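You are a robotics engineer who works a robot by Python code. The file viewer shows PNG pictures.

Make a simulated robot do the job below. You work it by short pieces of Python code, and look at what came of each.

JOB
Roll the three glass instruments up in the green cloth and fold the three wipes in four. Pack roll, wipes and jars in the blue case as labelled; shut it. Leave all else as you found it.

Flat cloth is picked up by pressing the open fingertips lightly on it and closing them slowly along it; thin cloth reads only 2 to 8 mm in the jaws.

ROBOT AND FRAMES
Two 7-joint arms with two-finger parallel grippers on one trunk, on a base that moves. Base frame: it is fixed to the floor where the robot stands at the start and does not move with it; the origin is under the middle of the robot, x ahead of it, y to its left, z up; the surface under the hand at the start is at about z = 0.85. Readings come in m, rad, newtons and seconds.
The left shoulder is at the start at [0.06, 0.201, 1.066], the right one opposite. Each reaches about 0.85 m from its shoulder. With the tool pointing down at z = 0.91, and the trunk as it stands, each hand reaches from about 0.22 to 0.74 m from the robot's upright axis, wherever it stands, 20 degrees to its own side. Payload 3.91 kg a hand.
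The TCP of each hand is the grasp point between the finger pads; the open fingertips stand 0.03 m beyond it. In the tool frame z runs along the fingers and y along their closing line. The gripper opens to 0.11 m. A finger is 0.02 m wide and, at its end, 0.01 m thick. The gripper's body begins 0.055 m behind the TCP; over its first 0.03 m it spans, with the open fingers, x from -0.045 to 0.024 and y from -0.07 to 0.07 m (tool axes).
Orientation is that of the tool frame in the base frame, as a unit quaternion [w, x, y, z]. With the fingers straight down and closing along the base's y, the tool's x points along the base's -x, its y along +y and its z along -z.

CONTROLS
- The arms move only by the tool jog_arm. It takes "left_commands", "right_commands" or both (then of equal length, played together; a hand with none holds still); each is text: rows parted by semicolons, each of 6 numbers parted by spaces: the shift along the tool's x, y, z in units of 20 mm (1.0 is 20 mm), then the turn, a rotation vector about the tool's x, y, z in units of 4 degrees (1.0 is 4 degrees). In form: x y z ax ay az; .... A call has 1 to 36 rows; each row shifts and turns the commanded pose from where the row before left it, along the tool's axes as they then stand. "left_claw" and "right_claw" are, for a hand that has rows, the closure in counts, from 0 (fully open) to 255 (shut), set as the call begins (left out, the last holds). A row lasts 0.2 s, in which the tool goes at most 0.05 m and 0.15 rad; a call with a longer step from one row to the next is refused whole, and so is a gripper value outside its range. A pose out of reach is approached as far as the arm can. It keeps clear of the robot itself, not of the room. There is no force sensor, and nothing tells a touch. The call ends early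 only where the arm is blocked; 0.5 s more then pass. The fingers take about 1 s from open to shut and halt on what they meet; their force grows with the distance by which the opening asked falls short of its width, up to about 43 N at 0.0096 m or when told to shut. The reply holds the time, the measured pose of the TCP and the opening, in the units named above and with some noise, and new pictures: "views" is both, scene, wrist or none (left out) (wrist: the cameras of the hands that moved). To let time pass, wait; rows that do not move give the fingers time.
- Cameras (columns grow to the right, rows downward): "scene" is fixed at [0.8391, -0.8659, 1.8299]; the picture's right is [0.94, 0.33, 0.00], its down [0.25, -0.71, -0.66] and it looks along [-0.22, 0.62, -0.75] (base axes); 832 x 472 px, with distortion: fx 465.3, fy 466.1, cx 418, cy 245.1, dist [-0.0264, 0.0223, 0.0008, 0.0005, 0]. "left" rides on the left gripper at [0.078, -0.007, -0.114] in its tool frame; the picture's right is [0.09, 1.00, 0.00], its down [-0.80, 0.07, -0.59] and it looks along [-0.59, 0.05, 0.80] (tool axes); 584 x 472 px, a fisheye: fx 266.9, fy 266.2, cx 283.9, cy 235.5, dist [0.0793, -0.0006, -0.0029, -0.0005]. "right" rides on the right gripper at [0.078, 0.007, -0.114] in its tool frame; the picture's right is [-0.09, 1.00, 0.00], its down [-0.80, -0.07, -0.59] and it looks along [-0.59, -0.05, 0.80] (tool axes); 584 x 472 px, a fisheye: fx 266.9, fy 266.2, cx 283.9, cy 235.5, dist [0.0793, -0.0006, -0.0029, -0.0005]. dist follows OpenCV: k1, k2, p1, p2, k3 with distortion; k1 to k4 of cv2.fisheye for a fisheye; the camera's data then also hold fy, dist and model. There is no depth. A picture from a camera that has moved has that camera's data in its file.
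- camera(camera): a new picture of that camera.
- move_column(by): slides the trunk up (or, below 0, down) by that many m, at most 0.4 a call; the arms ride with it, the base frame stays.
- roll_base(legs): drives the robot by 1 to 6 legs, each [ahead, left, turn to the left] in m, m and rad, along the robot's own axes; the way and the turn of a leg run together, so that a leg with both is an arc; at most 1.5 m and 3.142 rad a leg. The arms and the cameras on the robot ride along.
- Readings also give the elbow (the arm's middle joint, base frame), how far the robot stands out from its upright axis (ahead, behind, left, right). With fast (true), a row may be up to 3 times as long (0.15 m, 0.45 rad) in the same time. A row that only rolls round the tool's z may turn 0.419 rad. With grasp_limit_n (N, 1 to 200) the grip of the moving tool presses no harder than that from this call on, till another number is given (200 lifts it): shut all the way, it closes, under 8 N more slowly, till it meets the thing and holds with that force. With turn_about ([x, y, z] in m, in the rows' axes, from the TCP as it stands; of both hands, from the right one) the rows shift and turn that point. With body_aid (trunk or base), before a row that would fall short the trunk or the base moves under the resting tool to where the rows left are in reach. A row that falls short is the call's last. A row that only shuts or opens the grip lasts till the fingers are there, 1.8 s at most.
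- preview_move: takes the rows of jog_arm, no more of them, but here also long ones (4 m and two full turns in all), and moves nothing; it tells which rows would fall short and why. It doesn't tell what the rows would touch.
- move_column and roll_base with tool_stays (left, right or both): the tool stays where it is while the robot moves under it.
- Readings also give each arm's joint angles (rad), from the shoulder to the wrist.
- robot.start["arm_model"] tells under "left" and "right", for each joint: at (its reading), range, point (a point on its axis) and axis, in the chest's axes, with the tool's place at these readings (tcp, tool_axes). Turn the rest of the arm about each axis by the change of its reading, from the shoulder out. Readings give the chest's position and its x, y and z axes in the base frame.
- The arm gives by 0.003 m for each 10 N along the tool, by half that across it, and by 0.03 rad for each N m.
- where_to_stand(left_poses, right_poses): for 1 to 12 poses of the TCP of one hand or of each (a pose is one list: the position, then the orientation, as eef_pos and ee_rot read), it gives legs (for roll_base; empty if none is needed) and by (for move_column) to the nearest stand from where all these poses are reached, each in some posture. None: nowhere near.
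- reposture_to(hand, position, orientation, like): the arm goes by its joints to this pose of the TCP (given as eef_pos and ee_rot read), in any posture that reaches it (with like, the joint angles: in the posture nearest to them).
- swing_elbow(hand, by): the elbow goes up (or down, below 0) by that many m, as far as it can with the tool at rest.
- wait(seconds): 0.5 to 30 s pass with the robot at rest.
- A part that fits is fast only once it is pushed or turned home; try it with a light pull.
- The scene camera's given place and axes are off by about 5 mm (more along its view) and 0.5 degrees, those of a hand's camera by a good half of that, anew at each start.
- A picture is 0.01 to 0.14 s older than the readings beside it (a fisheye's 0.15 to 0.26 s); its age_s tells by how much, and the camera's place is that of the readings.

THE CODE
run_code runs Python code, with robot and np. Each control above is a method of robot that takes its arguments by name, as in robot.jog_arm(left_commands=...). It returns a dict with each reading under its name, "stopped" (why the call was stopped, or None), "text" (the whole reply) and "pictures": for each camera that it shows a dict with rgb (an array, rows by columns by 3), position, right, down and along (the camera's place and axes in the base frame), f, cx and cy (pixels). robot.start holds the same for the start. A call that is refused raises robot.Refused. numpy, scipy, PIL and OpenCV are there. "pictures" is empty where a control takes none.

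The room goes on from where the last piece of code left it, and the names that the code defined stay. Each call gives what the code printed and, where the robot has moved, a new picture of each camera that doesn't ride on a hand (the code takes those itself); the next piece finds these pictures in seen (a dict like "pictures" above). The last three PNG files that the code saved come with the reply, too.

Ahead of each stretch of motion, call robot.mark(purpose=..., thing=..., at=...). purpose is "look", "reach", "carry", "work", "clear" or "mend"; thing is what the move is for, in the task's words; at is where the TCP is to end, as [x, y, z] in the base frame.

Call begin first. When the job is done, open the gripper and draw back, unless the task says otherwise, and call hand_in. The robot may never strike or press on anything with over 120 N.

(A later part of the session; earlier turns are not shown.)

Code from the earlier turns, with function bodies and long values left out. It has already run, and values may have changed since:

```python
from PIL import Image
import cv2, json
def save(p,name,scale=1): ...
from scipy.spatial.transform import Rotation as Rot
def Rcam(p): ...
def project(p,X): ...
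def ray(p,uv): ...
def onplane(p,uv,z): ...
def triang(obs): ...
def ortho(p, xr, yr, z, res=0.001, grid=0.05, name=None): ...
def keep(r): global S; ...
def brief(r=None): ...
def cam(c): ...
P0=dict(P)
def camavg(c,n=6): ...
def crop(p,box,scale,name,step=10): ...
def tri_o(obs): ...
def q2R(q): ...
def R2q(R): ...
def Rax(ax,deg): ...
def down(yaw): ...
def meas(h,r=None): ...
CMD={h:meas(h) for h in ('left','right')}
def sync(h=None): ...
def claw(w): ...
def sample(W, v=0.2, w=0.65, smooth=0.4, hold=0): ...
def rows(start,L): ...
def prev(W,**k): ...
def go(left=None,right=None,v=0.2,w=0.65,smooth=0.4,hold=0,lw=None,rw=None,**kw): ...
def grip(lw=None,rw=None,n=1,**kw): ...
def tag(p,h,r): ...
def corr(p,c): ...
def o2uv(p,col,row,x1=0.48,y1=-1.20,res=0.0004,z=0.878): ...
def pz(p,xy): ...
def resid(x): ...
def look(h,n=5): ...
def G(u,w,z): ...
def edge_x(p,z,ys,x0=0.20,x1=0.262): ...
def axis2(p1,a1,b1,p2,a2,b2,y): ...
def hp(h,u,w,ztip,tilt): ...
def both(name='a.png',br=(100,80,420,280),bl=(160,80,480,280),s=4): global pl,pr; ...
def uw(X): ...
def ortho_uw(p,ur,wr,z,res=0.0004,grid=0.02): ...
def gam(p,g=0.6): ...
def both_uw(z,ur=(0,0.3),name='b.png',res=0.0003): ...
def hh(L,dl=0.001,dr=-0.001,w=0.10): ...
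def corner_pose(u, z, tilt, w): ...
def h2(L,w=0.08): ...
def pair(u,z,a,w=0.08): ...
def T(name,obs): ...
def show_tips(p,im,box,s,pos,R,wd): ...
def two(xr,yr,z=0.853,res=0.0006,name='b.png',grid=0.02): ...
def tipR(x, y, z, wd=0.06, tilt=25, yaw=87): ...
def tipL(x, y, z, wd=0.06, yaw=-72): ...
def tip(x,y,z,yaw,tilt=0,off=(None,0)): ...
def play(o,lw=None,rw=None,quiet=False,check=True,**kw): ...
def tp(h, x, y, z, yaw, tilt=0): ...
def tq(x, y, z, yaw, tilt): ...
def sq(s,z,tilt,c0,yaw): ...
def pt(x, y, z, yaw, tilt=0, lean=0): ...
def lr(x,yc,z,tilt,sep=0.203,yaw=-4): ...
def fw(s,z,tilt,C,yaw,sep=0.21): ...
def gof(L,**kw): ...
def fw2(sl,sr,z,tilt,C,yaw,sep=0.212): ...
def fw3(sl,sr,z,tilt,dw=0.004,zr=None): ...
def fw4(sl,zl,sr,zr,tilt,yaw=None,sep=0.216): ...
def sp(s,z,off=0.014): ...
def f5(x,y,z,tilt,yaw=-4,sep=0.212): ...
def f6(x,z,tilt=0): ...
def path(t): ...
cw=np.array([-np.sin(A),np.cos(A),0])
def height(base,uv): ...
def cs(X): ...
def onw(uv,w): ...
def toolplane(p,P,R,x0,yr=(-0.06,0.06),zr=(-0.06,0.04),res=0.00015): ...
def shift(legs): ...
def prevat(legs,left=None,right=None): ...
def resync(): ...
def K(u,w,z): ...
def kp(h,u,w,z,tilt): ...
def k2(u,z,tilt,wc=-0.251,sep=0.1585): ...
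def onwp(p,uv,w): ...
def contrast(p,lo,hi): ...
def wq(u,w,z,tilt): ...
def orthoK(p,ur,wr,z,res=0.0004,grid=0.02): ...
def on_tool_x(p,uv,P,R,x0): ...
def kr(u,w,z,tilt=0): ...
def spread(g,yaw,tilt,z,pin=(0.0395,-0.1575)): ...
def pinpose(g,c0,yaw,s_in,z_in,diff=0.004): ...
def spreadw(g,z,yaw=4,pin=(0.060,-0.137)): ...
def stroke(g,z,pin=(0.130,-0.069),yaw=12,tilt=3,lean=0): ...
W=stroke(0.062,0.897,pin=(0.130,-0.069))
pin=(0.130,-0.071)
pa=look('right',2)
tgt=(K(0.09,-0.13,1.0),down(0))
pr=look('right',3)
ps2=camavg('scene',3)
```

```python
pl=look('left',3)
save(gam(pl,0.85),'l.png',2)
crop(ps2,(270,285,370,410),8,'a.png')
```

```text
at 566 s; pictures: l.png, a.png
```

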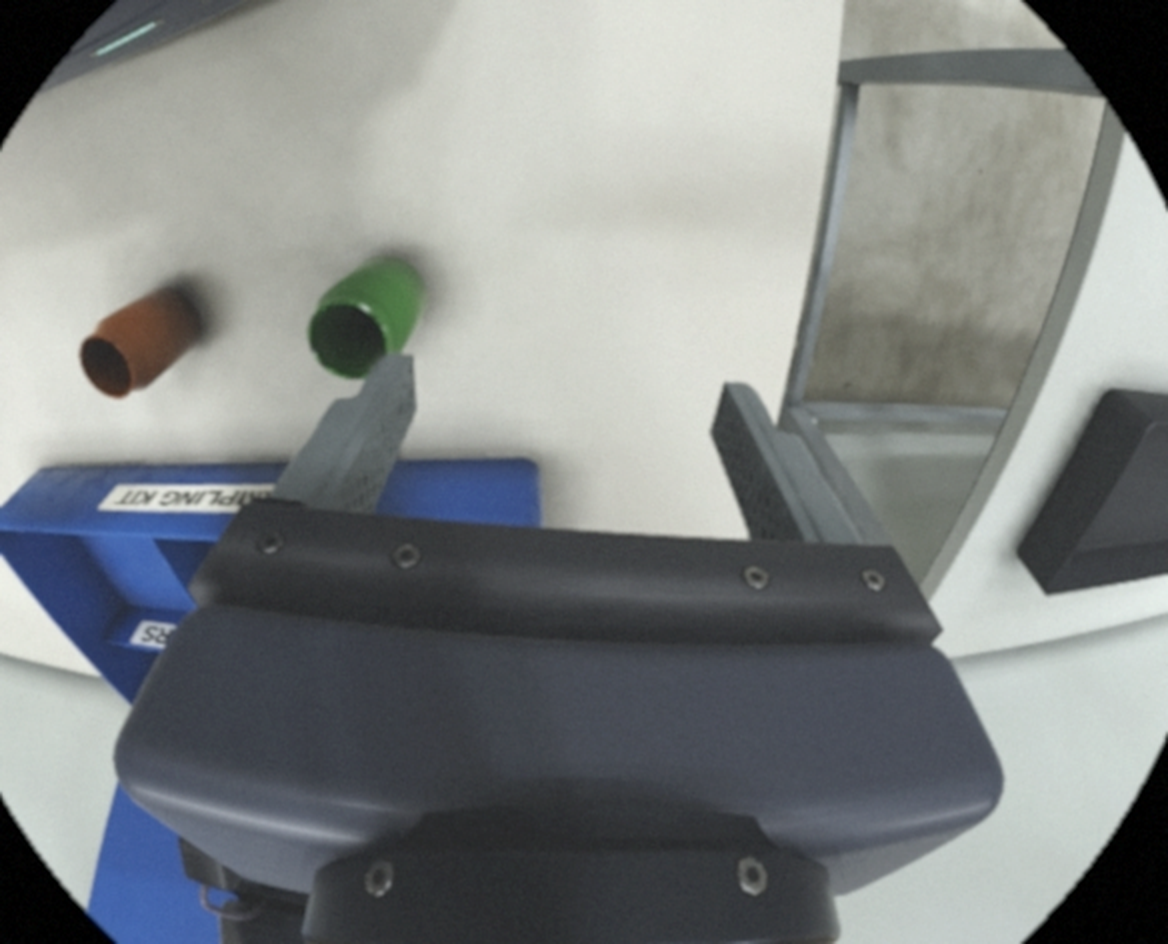

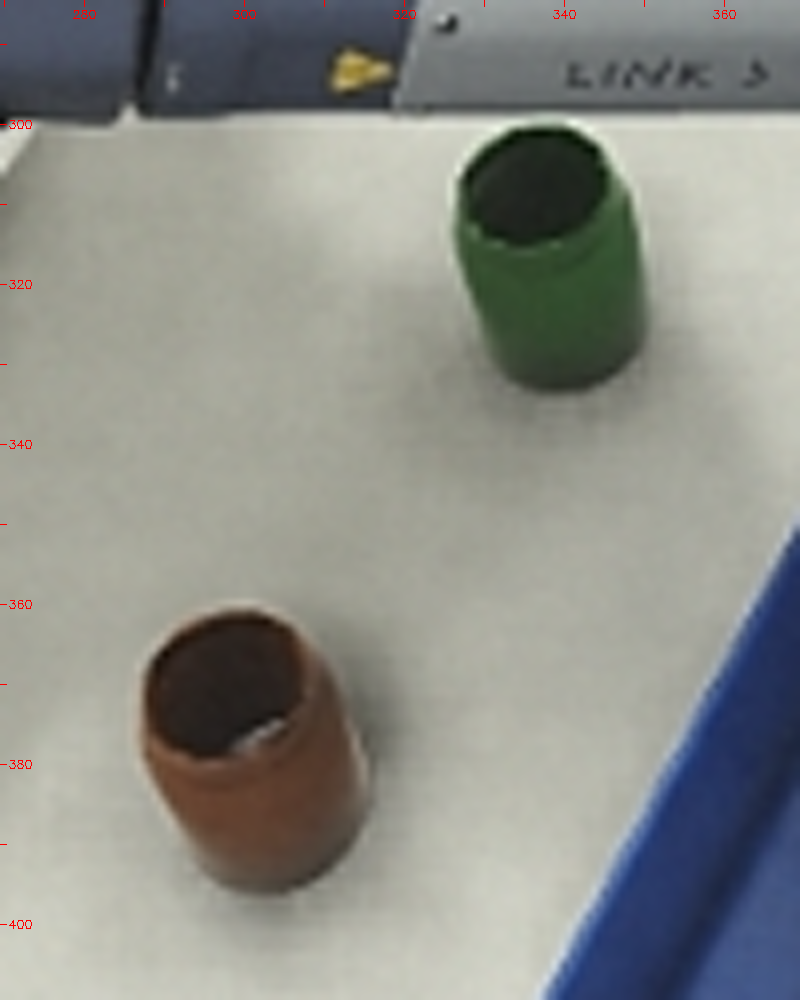

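```python
Jg,e=triang([(ps2,(336.3,307.6)),(pl,(173.3,170.3))]); print(Jg.round(4),e)
Jb,e=triang([(ps2,(297.7,369.8)),(pl,(52.8,183))]); print(Jb.round(4),e)
def cyl(p,im,c,r,z0,z1,box,scale):
    t=np.linspace(0,2*np.pi,60)
    for z,rr in ((z0,r),(z1-0.012,r),(z1,r*0.86)):
        X=np.stack([c[0]+rr*np.cos(t),c[1]+rr*np.sin(t),np.full_like(t,z)],1)
        uv=(project(p,X)-np.array(box[:2])+0.5)*scale
        cv2.polylines(im,[uv.round().astype(np.int32)],False,(255,255,0),1)
b1=(270,285,370,410); im1=crop(ps2,b1,6,None,0)
b2=(25,110,225,210); im2=crop(gam(pl,0.8),b2,5,None,0)
for J in (Jg,Jb):
    cyl(ps2,im1,J,0.025,0.850,J[2],b1,6); cyl(pl,im2,J,0.025,0.850,J[2],b2,5)
Image.fromarray(im1).save('a.png'); Image.fromarray(im2).save('b.png')
for h in ('left','right'):
    for (u,w) in ((0.06,-0.365),(0.095,-0.365),(0.095,-0.44),(0.13,-0.40)):
        for yaw in (-3.65,-30,-60):
            W=(K(u,w,0.905),down(yaw))
            r=robot.preview_move(**{h+'_commands':rows(CMD[h],[(W[0]+[0,0,0.1],W[1]),W])})
            print(h,u,w,yaw,r['text'][:60])
```

```text
[ 0.4662 -0.366   0.9281] [array([ 0.5, -0.1]), array([-1. , -0.8])]
[ 0.4567 -0.5312  0.9244] [array([0.9, 0. ]), array([-1.3, -0.9])]
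left 0.06 -0.365 -3.65 left hand would fall short: row 1, 2 (row 1: the arm would m
left 0.06 -0.365 -30 left hand would fall short: row 1, 2 (row 1: the arm would m
left 0.06 -0.365 -60 left hand would fall short: row 1, 2 (row 1: the arm would m
left 0.095 -0.365 -3.65 left hand would fall short: row 1, 2 (row 1: the arm would m
left 0.095 -0.365 -30 left hand would fall short: row 1, 2 (row 1: the arm would m
left 0.095 -0.365 -60 left hand would fall short: row 1, 2 (row 1: the arm would m
left 0.095 -0.44 -3.65 left hand would fall short: row 1, 2 (row 1: the arm would m
left 0.095 -0.44 -30 left hand would fall short: row 1, 2 (row 1: the arm would m
left 0.095 -0.44 -60 left hand would fall short: row 1, 2 (row 1: the arm would m
left 0.13 -0.4 -3.65 left hand would fall short: row 1, 2 (row 1: the arm would m
left 0.13 -0.4 -30 left hand would fall short: row 1, 2 (row 1: the arm would m
left 0.13 -0.4 -60 left hand would fall short: row 1, 2 (row 1: the arm would m
right 0.06 -0.365 -3.65 every row is in reach
right 0.06 -0.365 -30 every row is in reach
right 0.06 -0.365 -60 every row is in reach
right 0.095 -0.365 -3.65 every row is in reach
right 0.095 -0.365 -30 every row is in reach
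right 0.095 -0.365 -60 every row is in reach
right 0.095 -0.44 -3.65 every row is in reach
right 0.095 -0.44 -30 every row is in reach
right 0.095 -0.44 -60 every row is in reach
right 0.13 -0.4 -3.65 every row is in reach
right 0.13 -0.4 -30 every row is in reach
right 0.13 -0.4 -60 every row is in reach
at 566 s; pictures: scene, a.png, b.png
```

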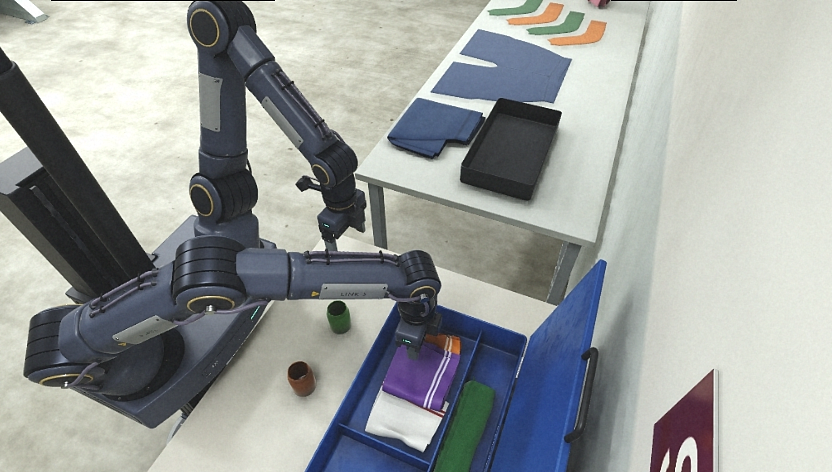

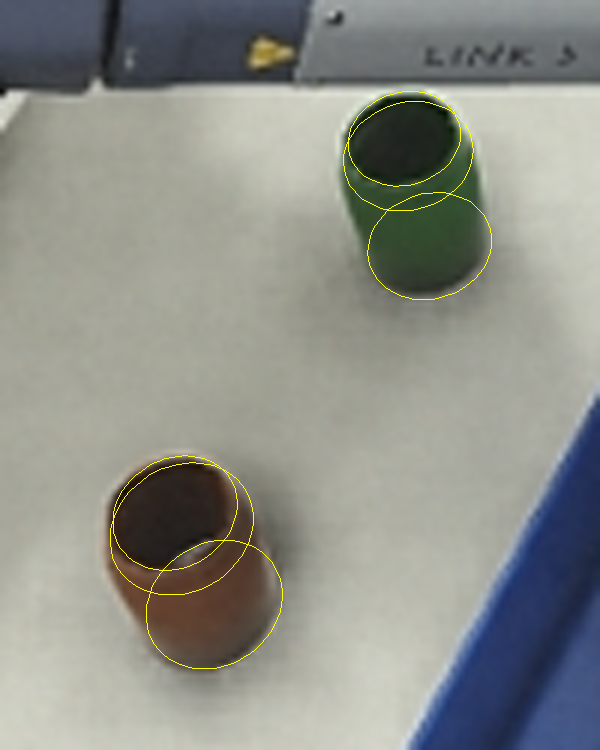

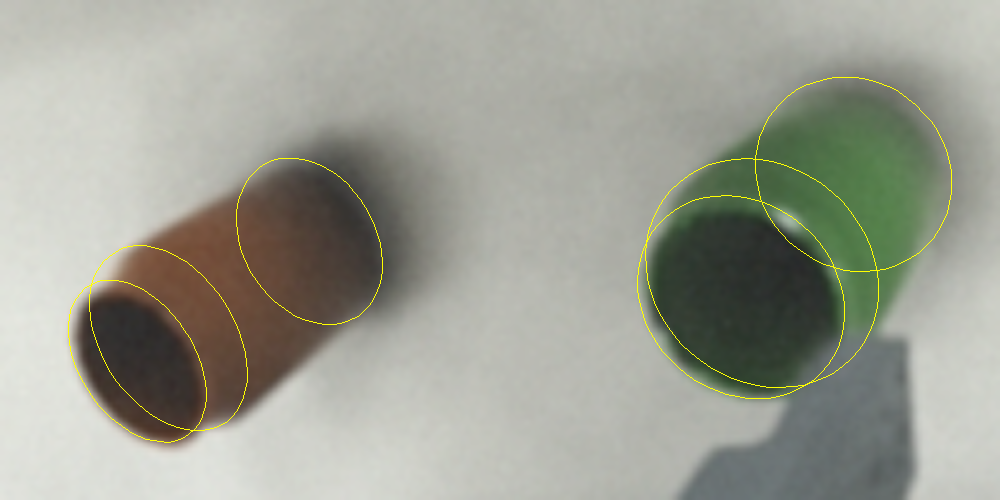

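```python
Jb=np.array([0.4565,-0.5315,0.900]); Jg=np.array([0.466,-0.367,0.900])
robot.mark(purpose='reach',thing='brown jar',at=Jb.tolist())
Rb=down(-3.65)
go(right=[(Jb+[0.02,0.01,0.10],Rb),(Jb+[0,0,0.07],Rb),(Jb,Rb)],v=[0.22,0.15,0.12],rw=0.082,quiet=True)
brief()
pr=look('right',3)
save(gam(pr,0.85),'r.png',1.5)
```

```text
stopped None | clock 568.6 | left_eef_pos [0.4589, -0.2576, 1.0493] | left_ee_rot [0.001, 0.087, 0.996, 0.0] | left_gripper_width 0.0932 | right_eef_pos [0.4546, -0.5329, 0.8991] | right_ee_rot [0.002, 0.033, 0.999, -0.002] | right_gripper_width 0.082 | robot x, y, heading [0.118, -0.4909, -0.062] | trunk travel left (down, up) [-0.579, 0.011] |
at 569 s; pictures: scene, r.png
```

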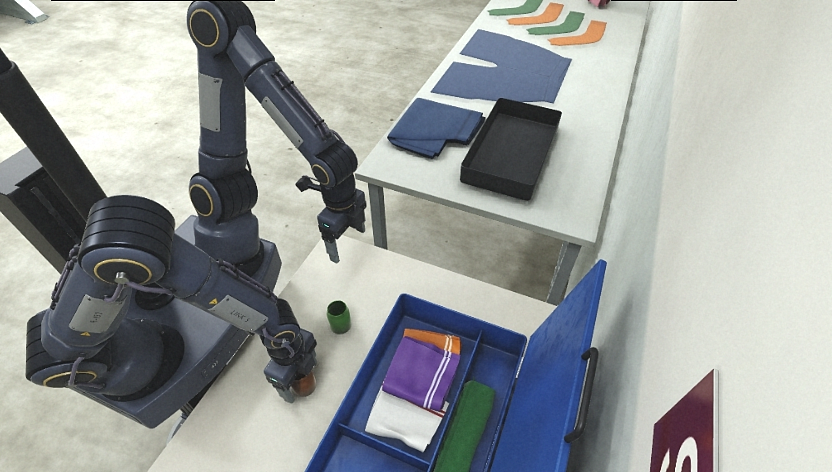

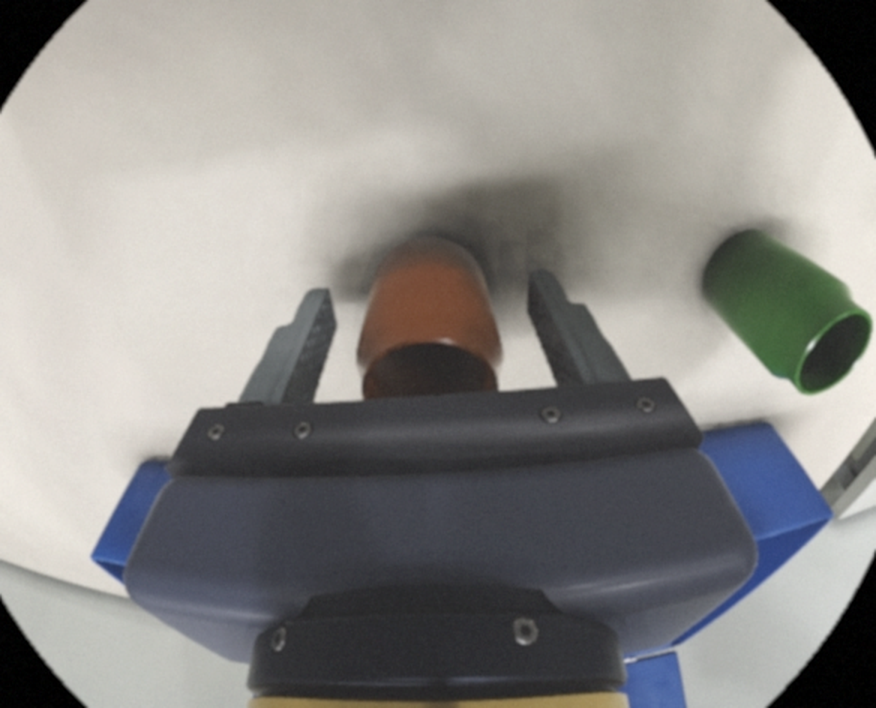

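```python
b=(220,130,584,300); im=crop(gam(pr,0.8),b,3,None,0)
cyl(pr,im,Jb,0.025,0.850,0.925,b,3); cyl(pr,im,Jg,0.025,0.850,0.926,b,3)
Image.fromarray(im).save('a.png'); print(meas('right')[0])
```

```text
[ 0.4546 -0.5329  0.8991]
at 569 s; pictures: a.png
```

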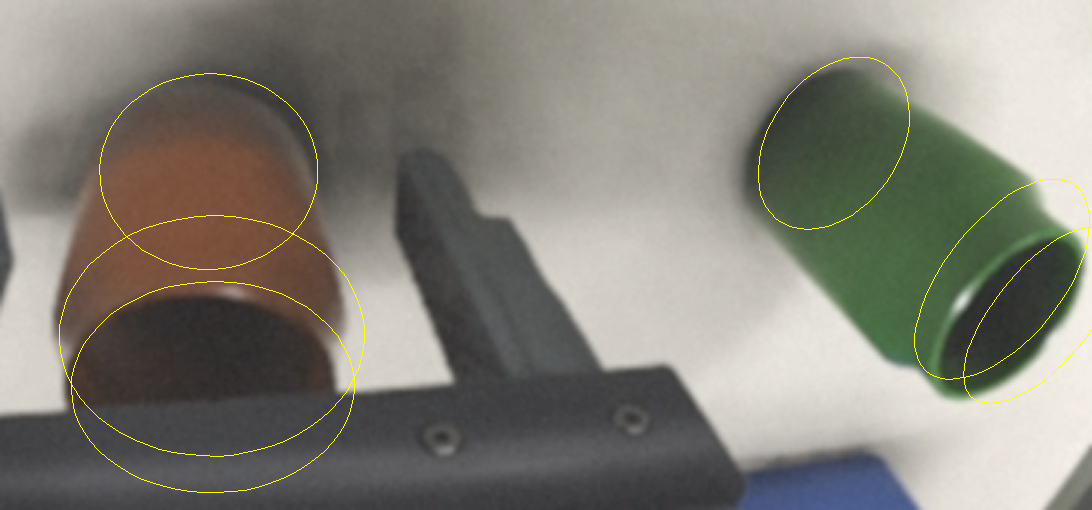

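```python
grip(rw=0.0,grasp_limit_n=18,quiet=True)
print('width',S['right_gripper_width'] if 'right_gripper_width' in S else None)
wd=S['right_gripper_width']
assert 0.04<wd<0.056
Pb=K(0.133,-0.403,0.9035)
robot.mark(purpose='carry',thing='brown jar',at=Pb.round(3).tolist())
go(right=[(Jb+[0,0,0.075],Rb),(Jb+[0.035,-0.02,0.118],Rb),(Pb+[-0.02,0.012,0.115],Rb),(Pb+[0,0,0.085],Rb),(Pb+[0,0,0.014],Rb),(Pb,Rb)],v=[0.15,0.18,0.2,0.15,0.12,0.035],quiet=True)
brief(); print(CMD['right'][0])
pr=look('right',3)
save(gam(pr,0.75),'r.png',1.5)
```

```text
width 0.0505
stopped None | clock 574.7 | left_eef_pos [0.4588, -0.258, 1.0495] | left_ee_rot [0.001, 0.087, 0.996, 0.001] | left_gripper_width 0.0932 | right_eef_pos [0.7088, -0.7024, 0.9036] | right_ee_rot [-0.001, 0.032, 0.999, 0.0] | right_gripper_width 0.0505 | robot x, y, heading [0.118, -0.4909, -0.062] | trunk travel left (down, up) [-0.579, 0.011] | 
[ 0.70811963 -0.7002201   0.9035    ]
at 575 s; pictures: scene, r.png
```

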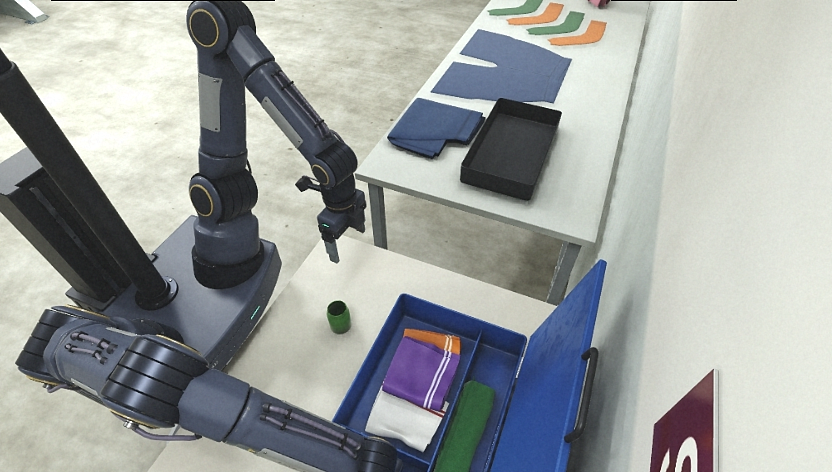

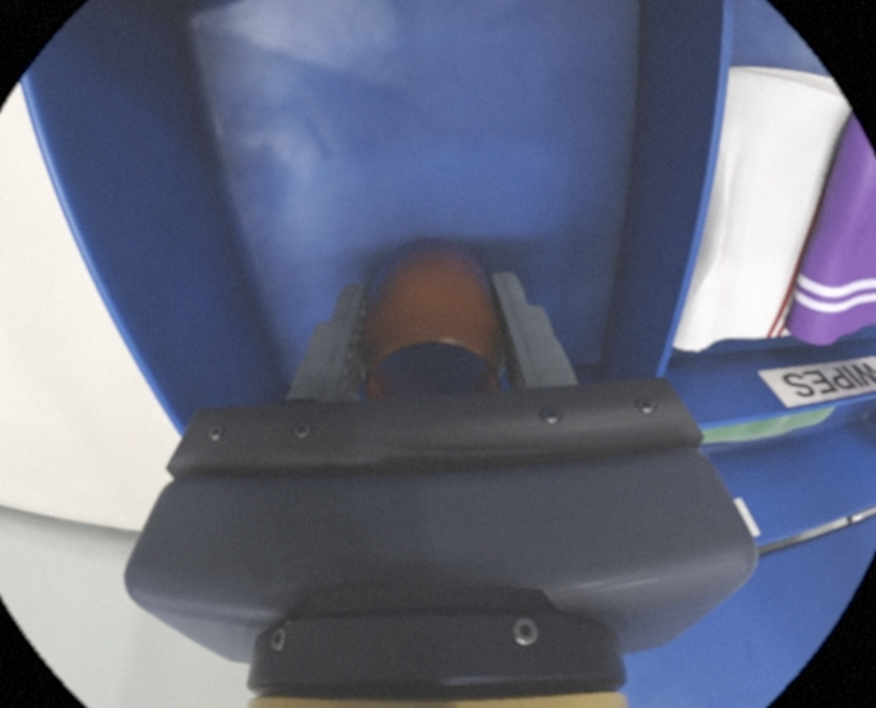

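```python
ps3=camavg('scene',4)
crop(ps3,(490,245,630,472),4.5,'a.png')
HU,HZ=0.297,0.945
def barpos(th,L=0.338,w=-0.27,off=0.0):
    t=np.radians(th); return K(HU-L*np.cos(t)+off*np.sin(t),w,HZ+L*np.sin(t)+off*np.cos(t))
def lidpose(th,phi,h='right',back=0.012,**k):
    R=Rax(cw,-(90-phi))@down(-3.65+(90 if h=='right' else -90))
    return (barpos(th,**k)-back*R[:,2],R)
print(lidpose(102,30)[1].round(2), lidpose(102,30)[0].round(3))
up=(K(0.133,-0.403,1.02),Rb)
for ph0,ph1 in ((15,40),(25,40),(32,40),(40,45)):
    wait=(np.array([0.62,-0.90,1.17]),lidpose(102,55)[1])
    g0=lidpose(102,ph0)
    L=[up,wait,(g0[0]-0.08*g0[1][:,2],g0[1]),g0]+[lidpose(th,ph0+(ph1-ph0)*(102-th)/102) for th in np.linspace(92,0,10)]
    r=robot.preview_move(right_commands=rows(CMD['right'],L)); print(ph0,ph1,r['text'][:400])
```

```text
[[-0.06 -0.5   0.86]
 [-1.    0.03 -0.06]
 [ 0.   -0.87 -0.5 ]] [ 0.94  -0.582  1.282]
15 40 every row is in reach
25 40 every row is in reach
32 40 right hand would fall short: row 4 (row 4: joint 4 at its end (1 is at the shoulder); short by 0.02 m and 0.0 rad; another posture of the arm reaches the last pose; with body_aid the robot looks for a place from which the rows are in reach)
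40 45 right hand would fall short: row 3, 4, 5 (row 3: joint 4 at its end (1 is at the shoulder); short by 0.009 m and 0.0 rad; another posture of the arm reaches the last pose; with body_aid the robot looks for a place from which the rows are in reach)
at 575 s; pictures: scene, a.png
```

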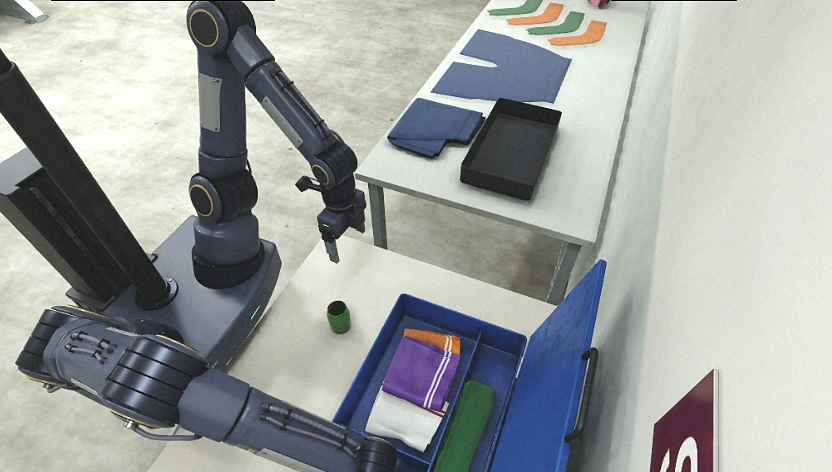

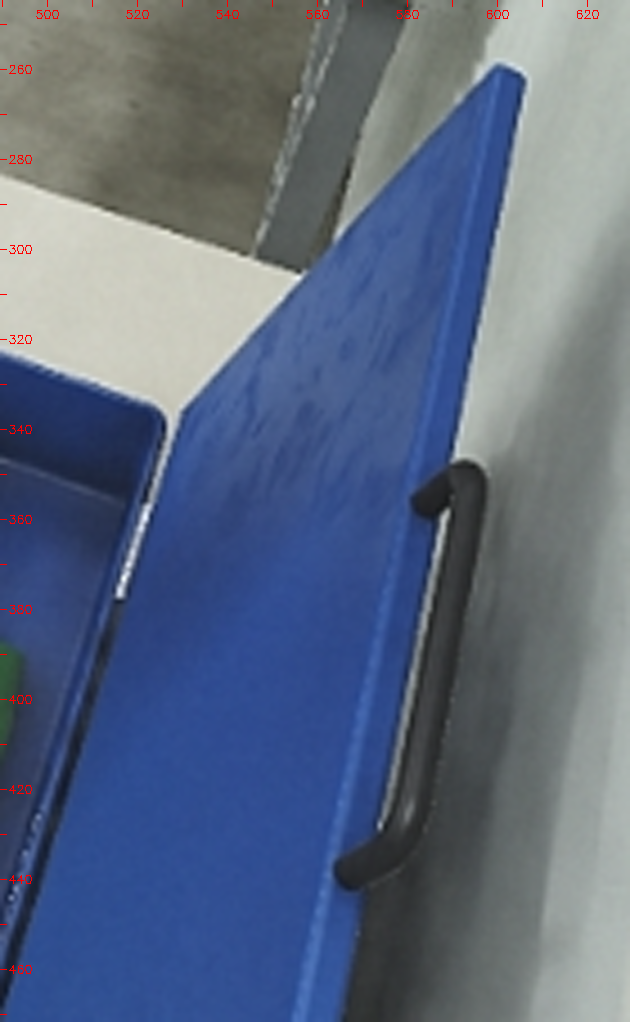

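```python
print(P0.keys())
for k in P0: print(k,np.round(P0[k]['position'],3))
Image.fromarray(np.hstack([P0['left']['rgb'],P0['right']['rgb']])).save('a.png')
save(P0['scene'],'b.png',1.3)
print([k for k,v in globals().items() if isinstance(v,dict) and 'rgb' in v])
```

```text
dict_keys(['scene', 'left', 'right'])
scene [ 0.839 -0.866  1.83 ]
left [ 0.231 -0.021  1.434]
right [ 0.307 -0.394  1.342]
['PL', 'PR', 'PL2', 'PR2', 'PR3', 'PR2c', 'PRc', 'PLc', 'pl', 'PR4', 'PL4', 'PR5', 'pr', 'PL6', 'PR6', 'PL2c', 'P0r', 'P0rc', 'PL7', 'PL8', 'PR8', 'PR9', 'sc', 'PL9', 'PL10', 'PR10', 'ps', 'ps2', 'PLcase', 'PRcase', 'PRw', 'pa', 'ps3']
at 575 s; pictures: a.png, b.png
```

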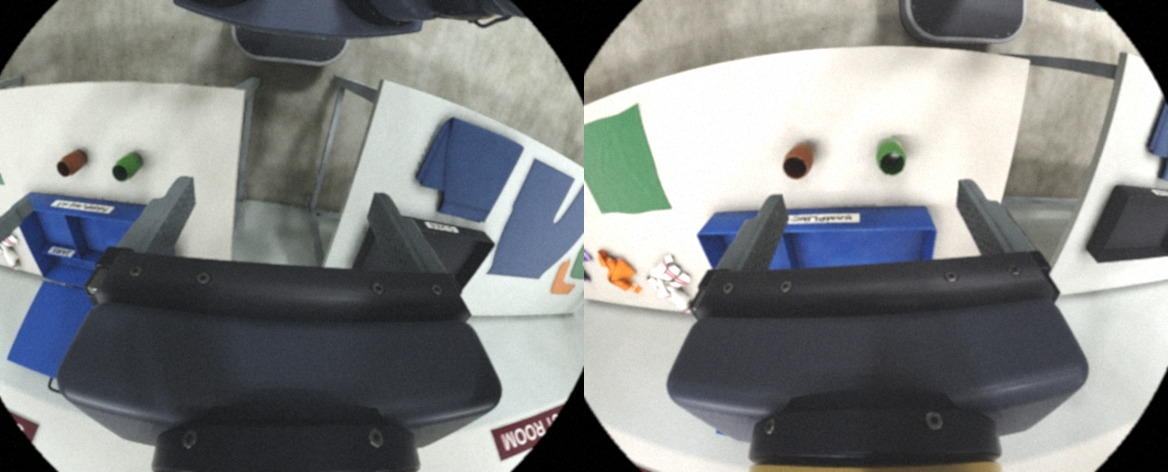

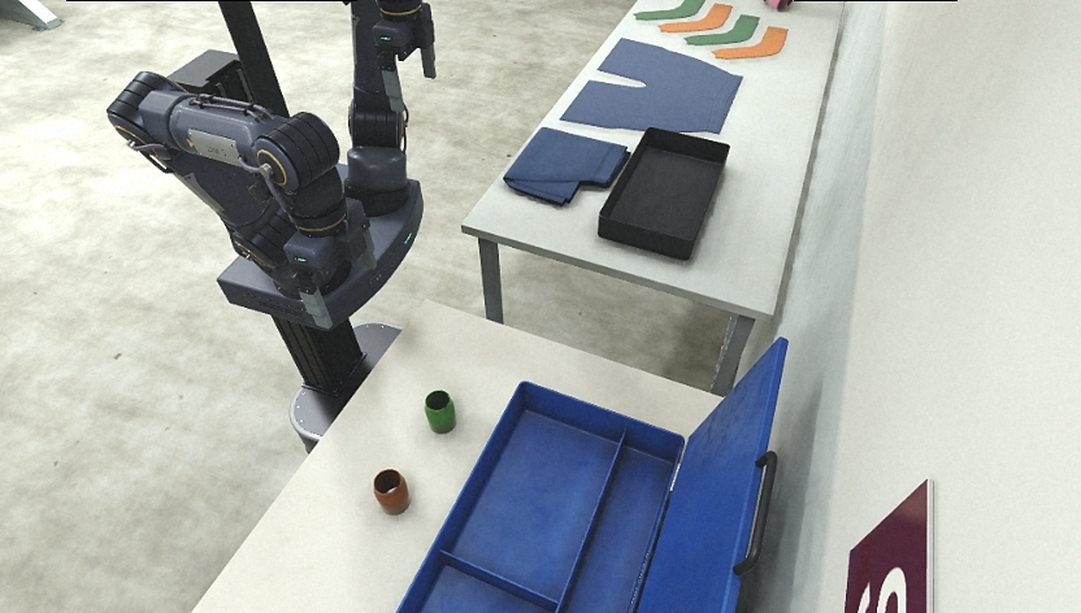

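```python
wait=(np.array([0.60,-0.92,1.16]),lidpose(102,48)[1])
robot.mark(purpose='clear',thing='brown jar',at=(Pb+[0,0,0.10]).round(3).tolist())
Pb2=Pb-[0,0,0.001]
play({'right':[(Pb2,Rb),(Pb2,Rb)]},None,0.074,quiet=True,grasp_limit_n=25)
go(right=[(Pb+[0,0,0.10],Rb)],v=0.14,smooth=0.3,quiet=True)
pr1=look('right',2)
Jg=np.array([0.4655,-0.3675,0.900]); Rg=down(-10)
robot.mark(purpose='reach',thing='green jar',at=Jg.tolist())
from scipy.spatial.transform import Slerp
sl=Slerp([0,1],Rot.from_matrix([Rb,wait[1]]))
p0=Pb+[0,0,0.10]
go(left=[(Jg+[0,0.02,0.11],Rg),(Jg+[0,0,0.07],Rg),(Jg,Rg)],
   right=[(p0+(wait[0]-p0)*np.array([0.45,0.45,0.6]),sl(0.45).as_matrix()),(p0+(wait[0]-p0)*np.array([0.65,0.65,0.78]),sl(0.65).as_matrix()),wait],v=0.2,lw=0.082,rw=0.05,quiet=True)
brief(); print(S['right_elbow'] if 'right_elbow' in S else [k for k in S])
pr=look('right',3); pl=look('left',3)
save(gam(pr1,0.75),'a.png',1.3); save(gam(pr,0.8),'r.png',2)
b=(180,120,420,300); im=crop(gam(pl,0.8),b,3,None,0); cyl(pl,im,Jg,0.025,0.850,0.924,b,3); Image.fromarray(im).save('l.png')
```

```text
stopped None | clock 582.1 | left_eef_pos [0.4647, -0.3669, 0.898] | left_ee_rot [0.001, 0.087, 0.996, -0.004] | left_gripper_width 0.0818 | right_eef_pos [0.6001, -0.921, 1.1621] | right_ee_rot [0.243, -0.644, 0.675, -0.264] | right_gripper_width 0.0503 | robot x, y, heading [0.118, -0.4909, -0.062] | trunk travel left (down, up) [-0.579, 0.011] | 
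[0.19, -0.829, 1.446]
at 582 s; pictures: scene, a.png, r.png, l.png
```

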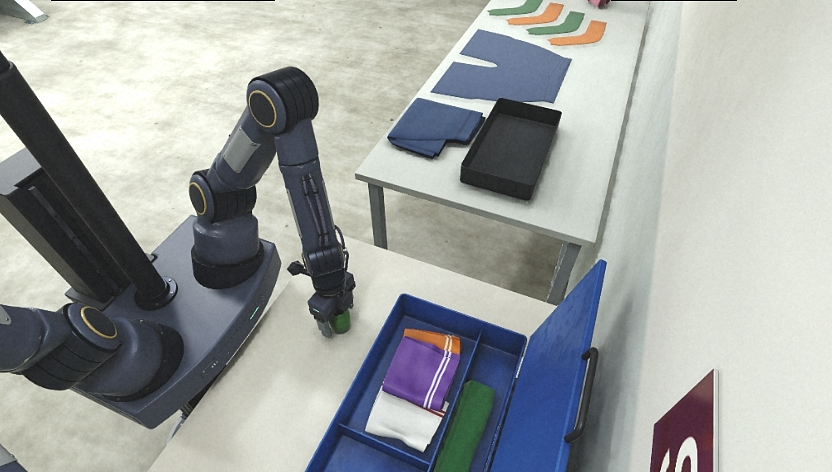

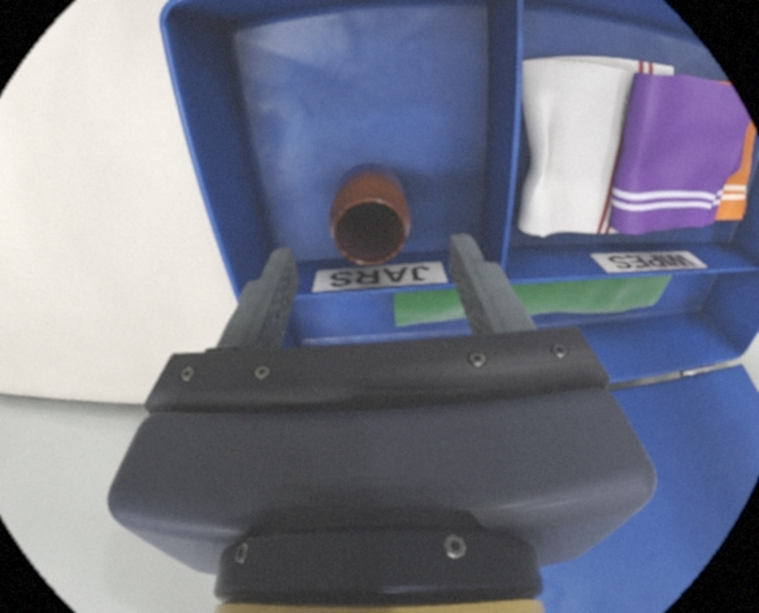

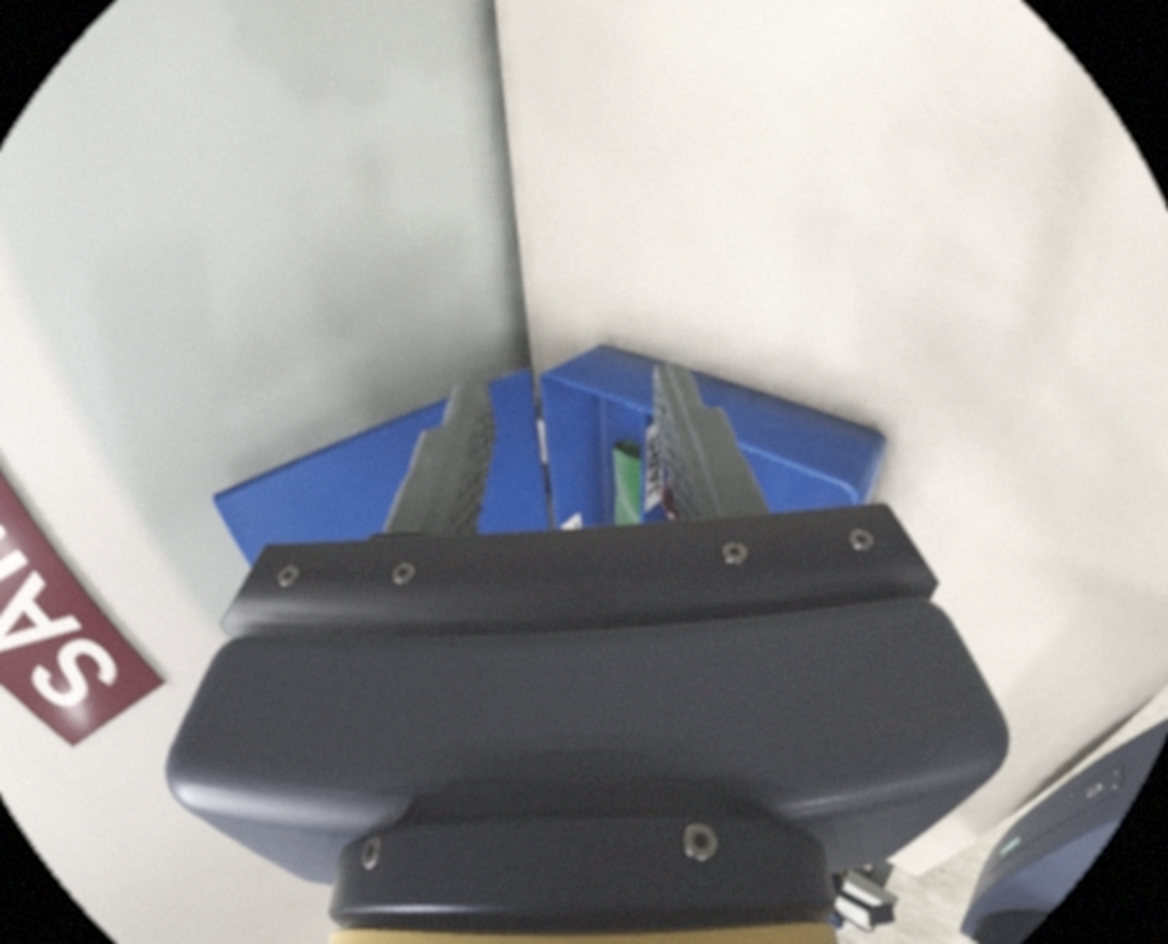

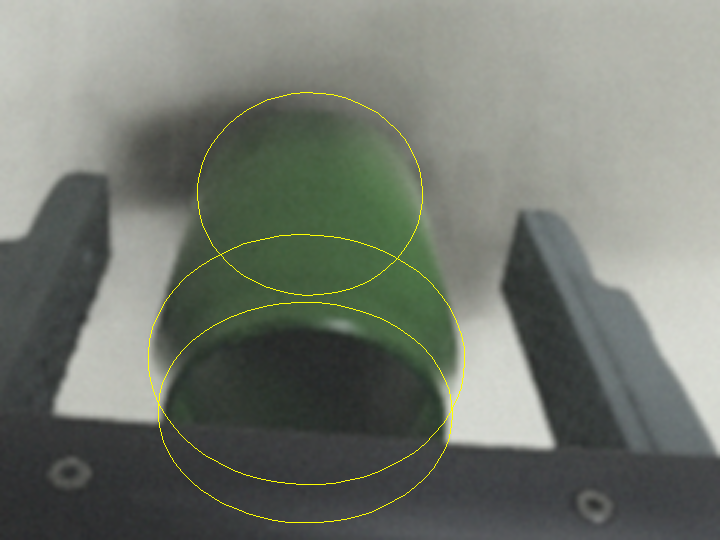

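```python
PRlid=pr
Pg=K(0.056,-0.400,0.9025); Rg2=down(-15)
Wg=[(Jg+[0,0,0.075],Rg),(Jg+[0.02,-0.04,0.118],Rg),(Pg+[-0.014,0.025,0.116],Rg2),(Pg+[0,0,0.09],Rg2),(Pg+[0,0,0.014],Rg2),(Pg,Rg2)]
r=prev({'left':Wg}); assert 'every row is in reach' in r['text']
grip(lw=0.0,grasp_limit_n=18,quiet=True)
wd=S['left_gripper_width']; z0=meas('left')[0][2]; print(wd,z0)
assert 0.04<wd<0.056
robot.mark(purpose='carry',thing='green jar',at=Pg.round(3).tolist())
go(left=Wg,v=[0.15,0.18,0.22,0.15,0.12,0.035],quiet=True)
brief(); print(CMD['left'][0])
pl=look('left',3)
save(gam(pl,0.75),'l.png',1.5)
```

```text
preview 16 rows: every row is in reach
0.0515 0.8988
stopped None | clock 588.5 | left_eef_pos [0.6324, -0.6934, 0.9037] | left_ee_rot [0.001, 0.13, 0.992, 0.0] | left_gripper_width 0.0515 | right_eef_pos [0.5994, -0.9214, 1.1622] | right_ee_rot [0.243, -0.644, 0.675, -0.264] | right_gripper_width 0.0503 | robot x, y, heading [0.118, -0.4909, -0.062] | trunk travel left (down, up) [-0.579, 0.011] | 
[ 0.63146681 -0.69232425  0.9025    ]
at 589 s; pictures: scene, l.png
```

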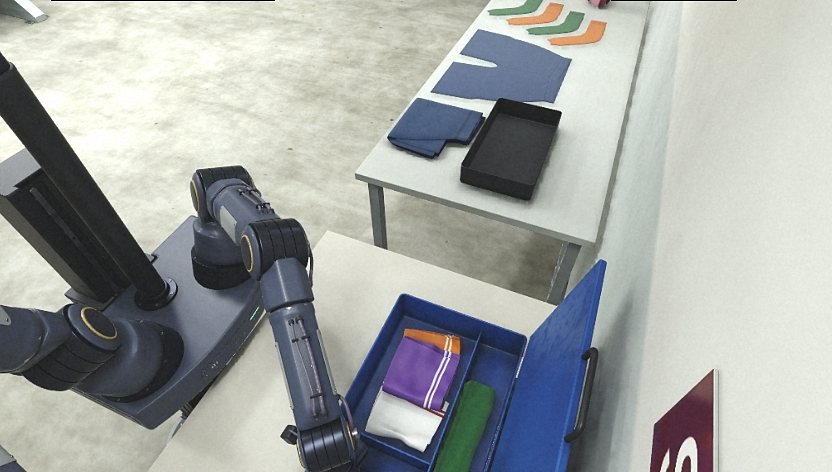

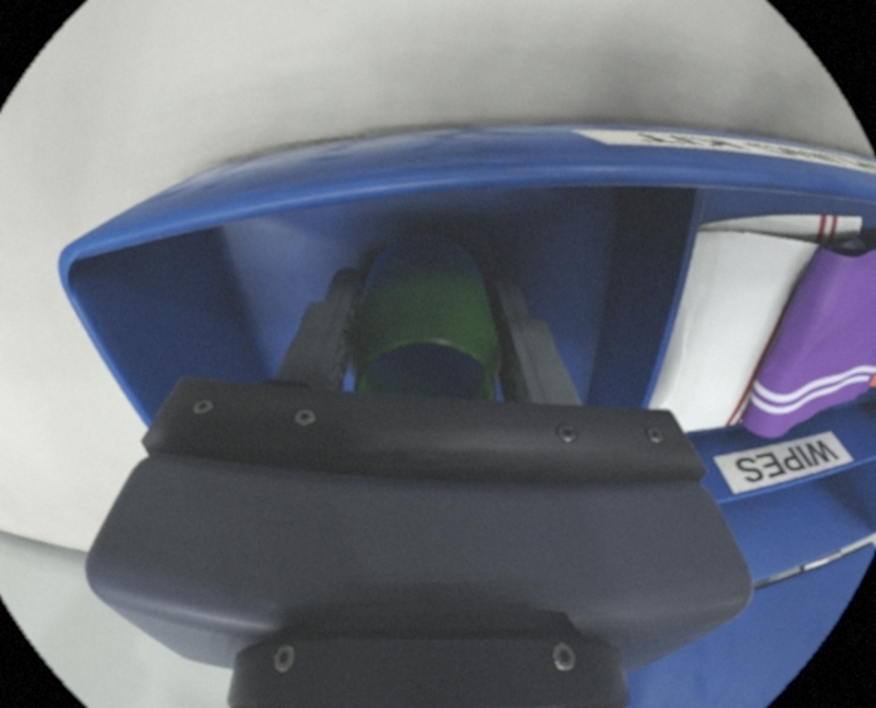

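```python
robot.mark(purpose='clear',thing='green jar',at=(Pg+[0,0,0.11]).round(3).tolist())
grip(lw=0.074,n=2,grasp_limit_n=25,quiet=True)
go(left=[(Pg+[0,0,0.07],Rg2),(Pg+[-0.005,0.015,0.125],Rg2)],v=0.14,smooth=0.3,quiet=True)
pl=look('left',3); PLj=pl
save(gam(pl,0.75),'l.png',2)
ps3=camavg('scene',3)
# handle from the scene camera: bar parallel to w
for nm,uv in (('postL',(583.8,356.3)),('postR',(566.6,437.8)),('barL',(593.5,351.5)),('barR',(579.5,429.5)),('lid top-left in',(600,259.5)),('lid top-left out',(606,262.5))):
    d=ray(ps3,uv)[0]; o=ps3['position']
    print(nm,[cs(o+d*(z-o[2])/d[2])[0].tolist() for z in (1.237,1.26,1.28)])
```

```text
postL [[0.3678, -0.1841, 1.237], [0.3642, -0.1987, 1.26], [0.361, -0.2114, 1.28]]
postR [[0.3676, -0.3052, 1.237], [0.364, -0.3151, 1.26], [0.3608, -0.3237, 1.28]]
barL [[0.3792, -0.1712, 1.237], [0.3751, -0.1863, 1.26], [0.3716, -0.1994, 1.28]]
barR [[0.3806, -0.2887, 1.237], [0.3765, -0.2992, 1.26], [0.3729, -0.3083, 1.28]]
lid top-left in [[0.3621, 0.0035, 1.237], [0.3586, -0.0183, 1.26], [0.3557, -0.0373, 1.28]]
lid top-left out [[0.3721, 0.0009, 1.237], [0.3683, -0.0209, 1.26], [0.365, -0.0398, 1.28]]
at 592 s; pictures: scene, l.png
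```

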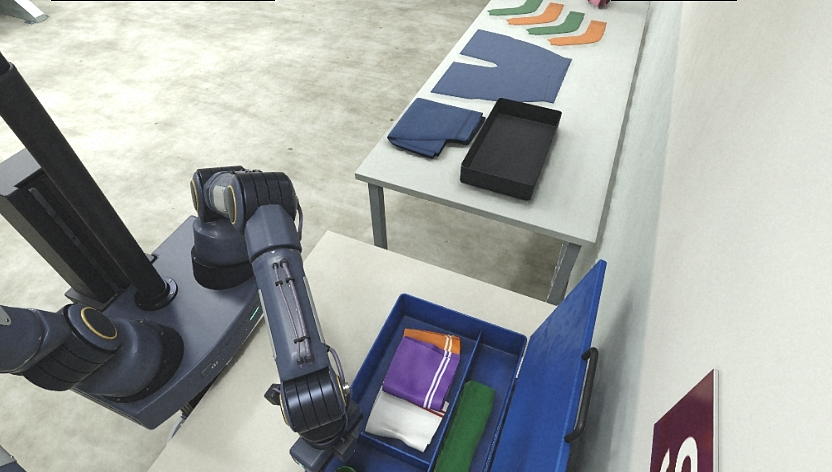

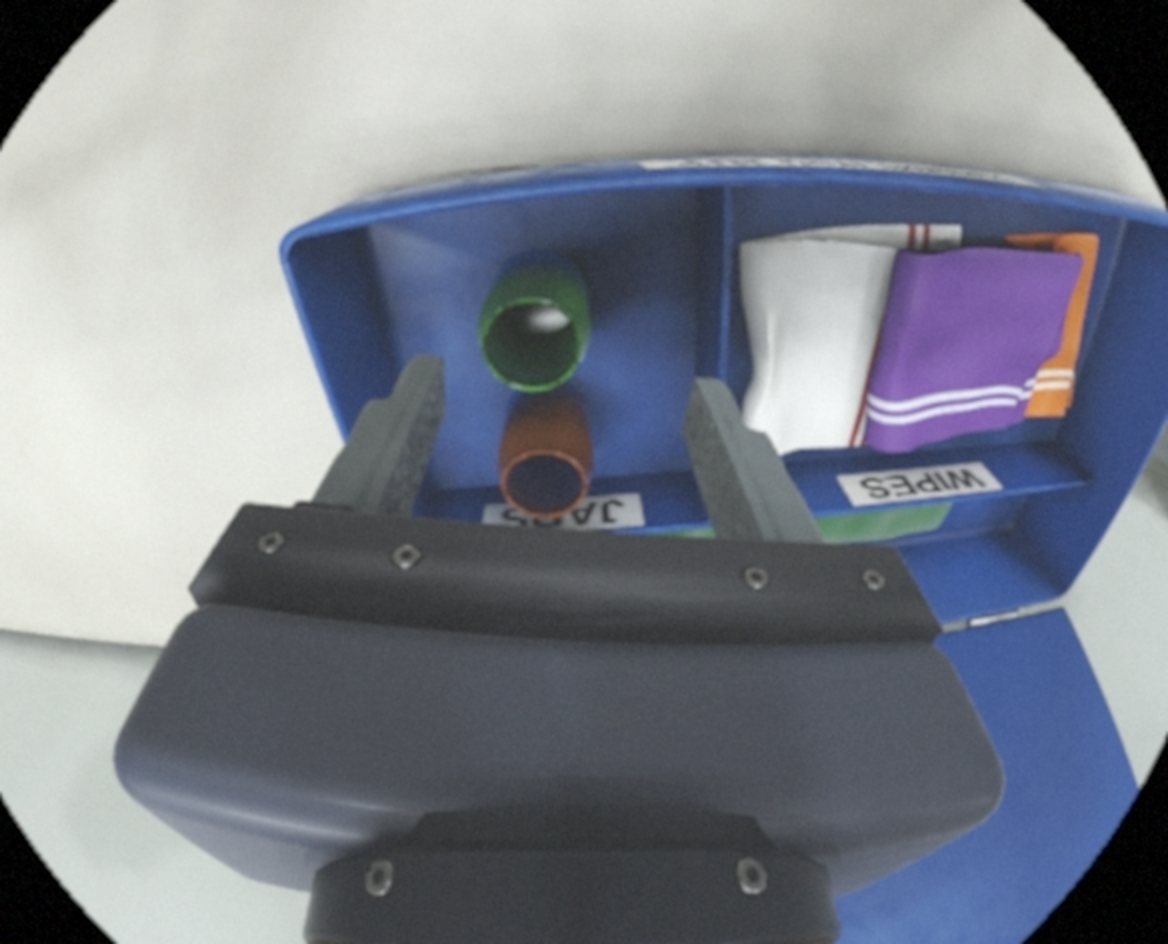

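```python
BAR=K(0.375,-0.247,1.263)
R18=lidpose(102,18)[1]
pre=(BAR-0.085*R18[:,2],R18)
robot.mark(purpose='reach',thing='lid of the blue case',at=pre[0].round(3).tolist())
sl=Slerp([0,1],Rot.from_matrix([CMD['right'][1],R18]))
go(left=[((0.54,-0.45,1.05),down(-8)),((0.46,-0.26,1.07),down(-3)),((0.43,-0.17,1.08),down(0))],
   right=[((0.66,-0.85,1.225),sl(0.35).as_matrix()),((0.78,-0.66,1.295),sl(0.8).as_matrix()),pre],v=0.22,rw=0.024,quiet=True)
brief(); print(S['right_elbow'],S['left_elbow'])
pr=look('right',4); ps3=camavg('scene',4)
save(gam(pr,0.8),'r.png',2)
```

```text
stopped None | clock 596.6 | left_eef_pos [0.4289, -0.1688, 1.0797] | left_ee_rot [-0.002, -0.001, 1.0, -0.003] | left_gripper_width 0.0745 | right_eef_pos [0.8761, -0.5474, 1.2877] | right_ee_rot [0.405, -0.558, 0.581, -0.432] | right_gripper_width 0.0238 | robot x, y, heading [0.118, -0.4909, -0.062] | trunk travel left (down, up) [-0.579, 0.011] | 
[0.392, -0.658, 1.384] [0.163, -0.177, 1.452]
at 597 s; pictures: scene, r.png
```

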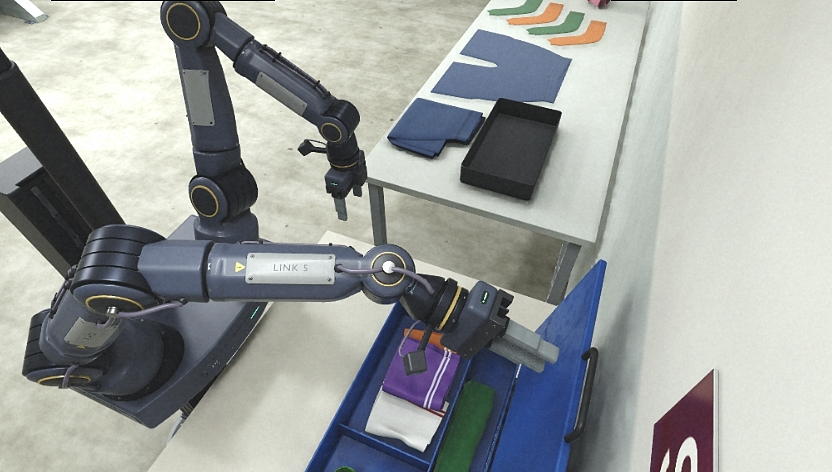

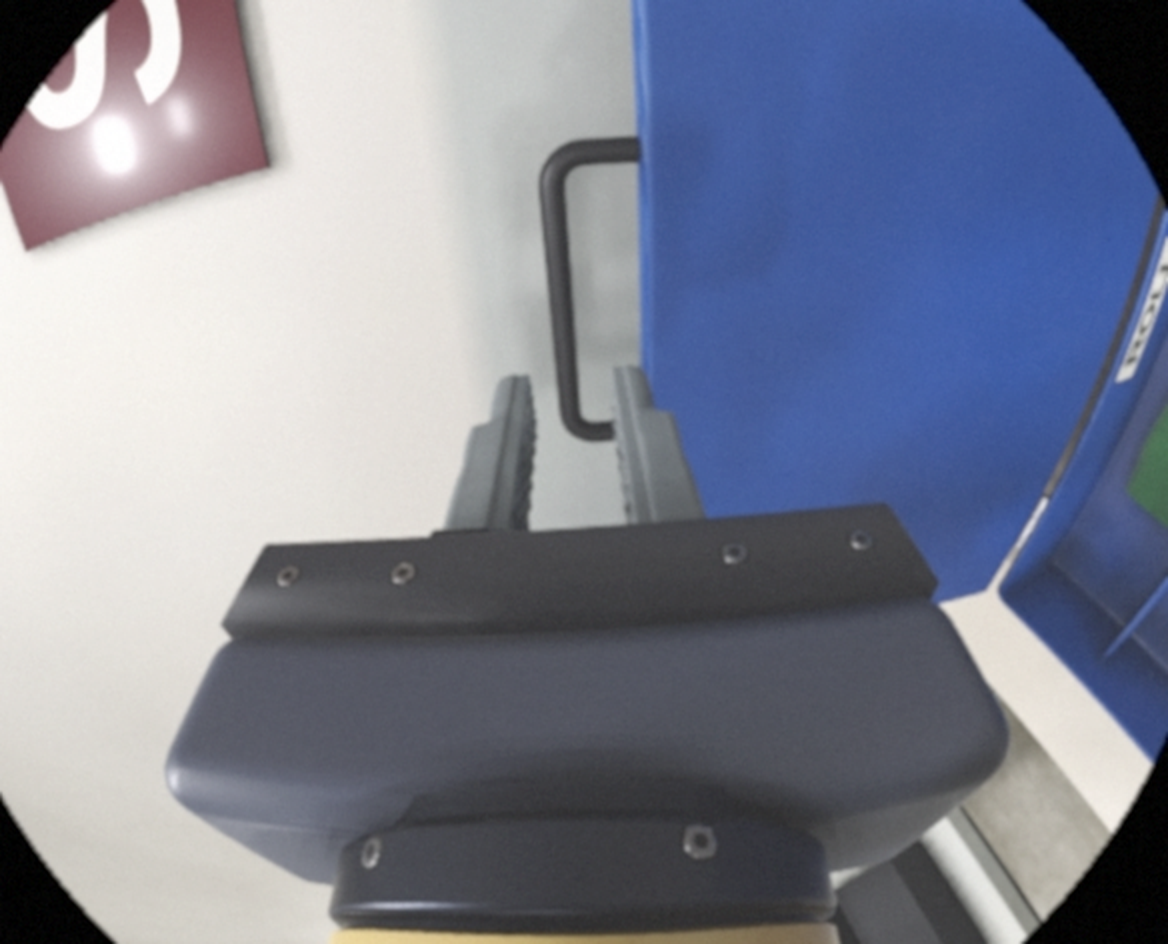

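```python
a=crop(gam(pr,0.7),(255,55,345,235),5,None); b=crop(gam(pr,0.7),(470,130,584,310),5,None)
Image.fromarray(np.hstack([a,b])).save('a.png')
a=crop(gam(ps3,0.8),(480,330,610,472),6,None); Image.fromarray(a).save('b.png')
a=crop(gam(PLj,0.7),(455,285,555,335),8,None); b=crop(gam(pr1,0.7),(470,265,570,315),8,None); c=crop(gam(PRlid,0.7),(230,175,330,275),8,None)
Image.fromarray(np.hstack([np.vstack([a,b]),c])).save('c.png')
```

```text
at 597 s; pictures: a.png, b.png, c.png
```

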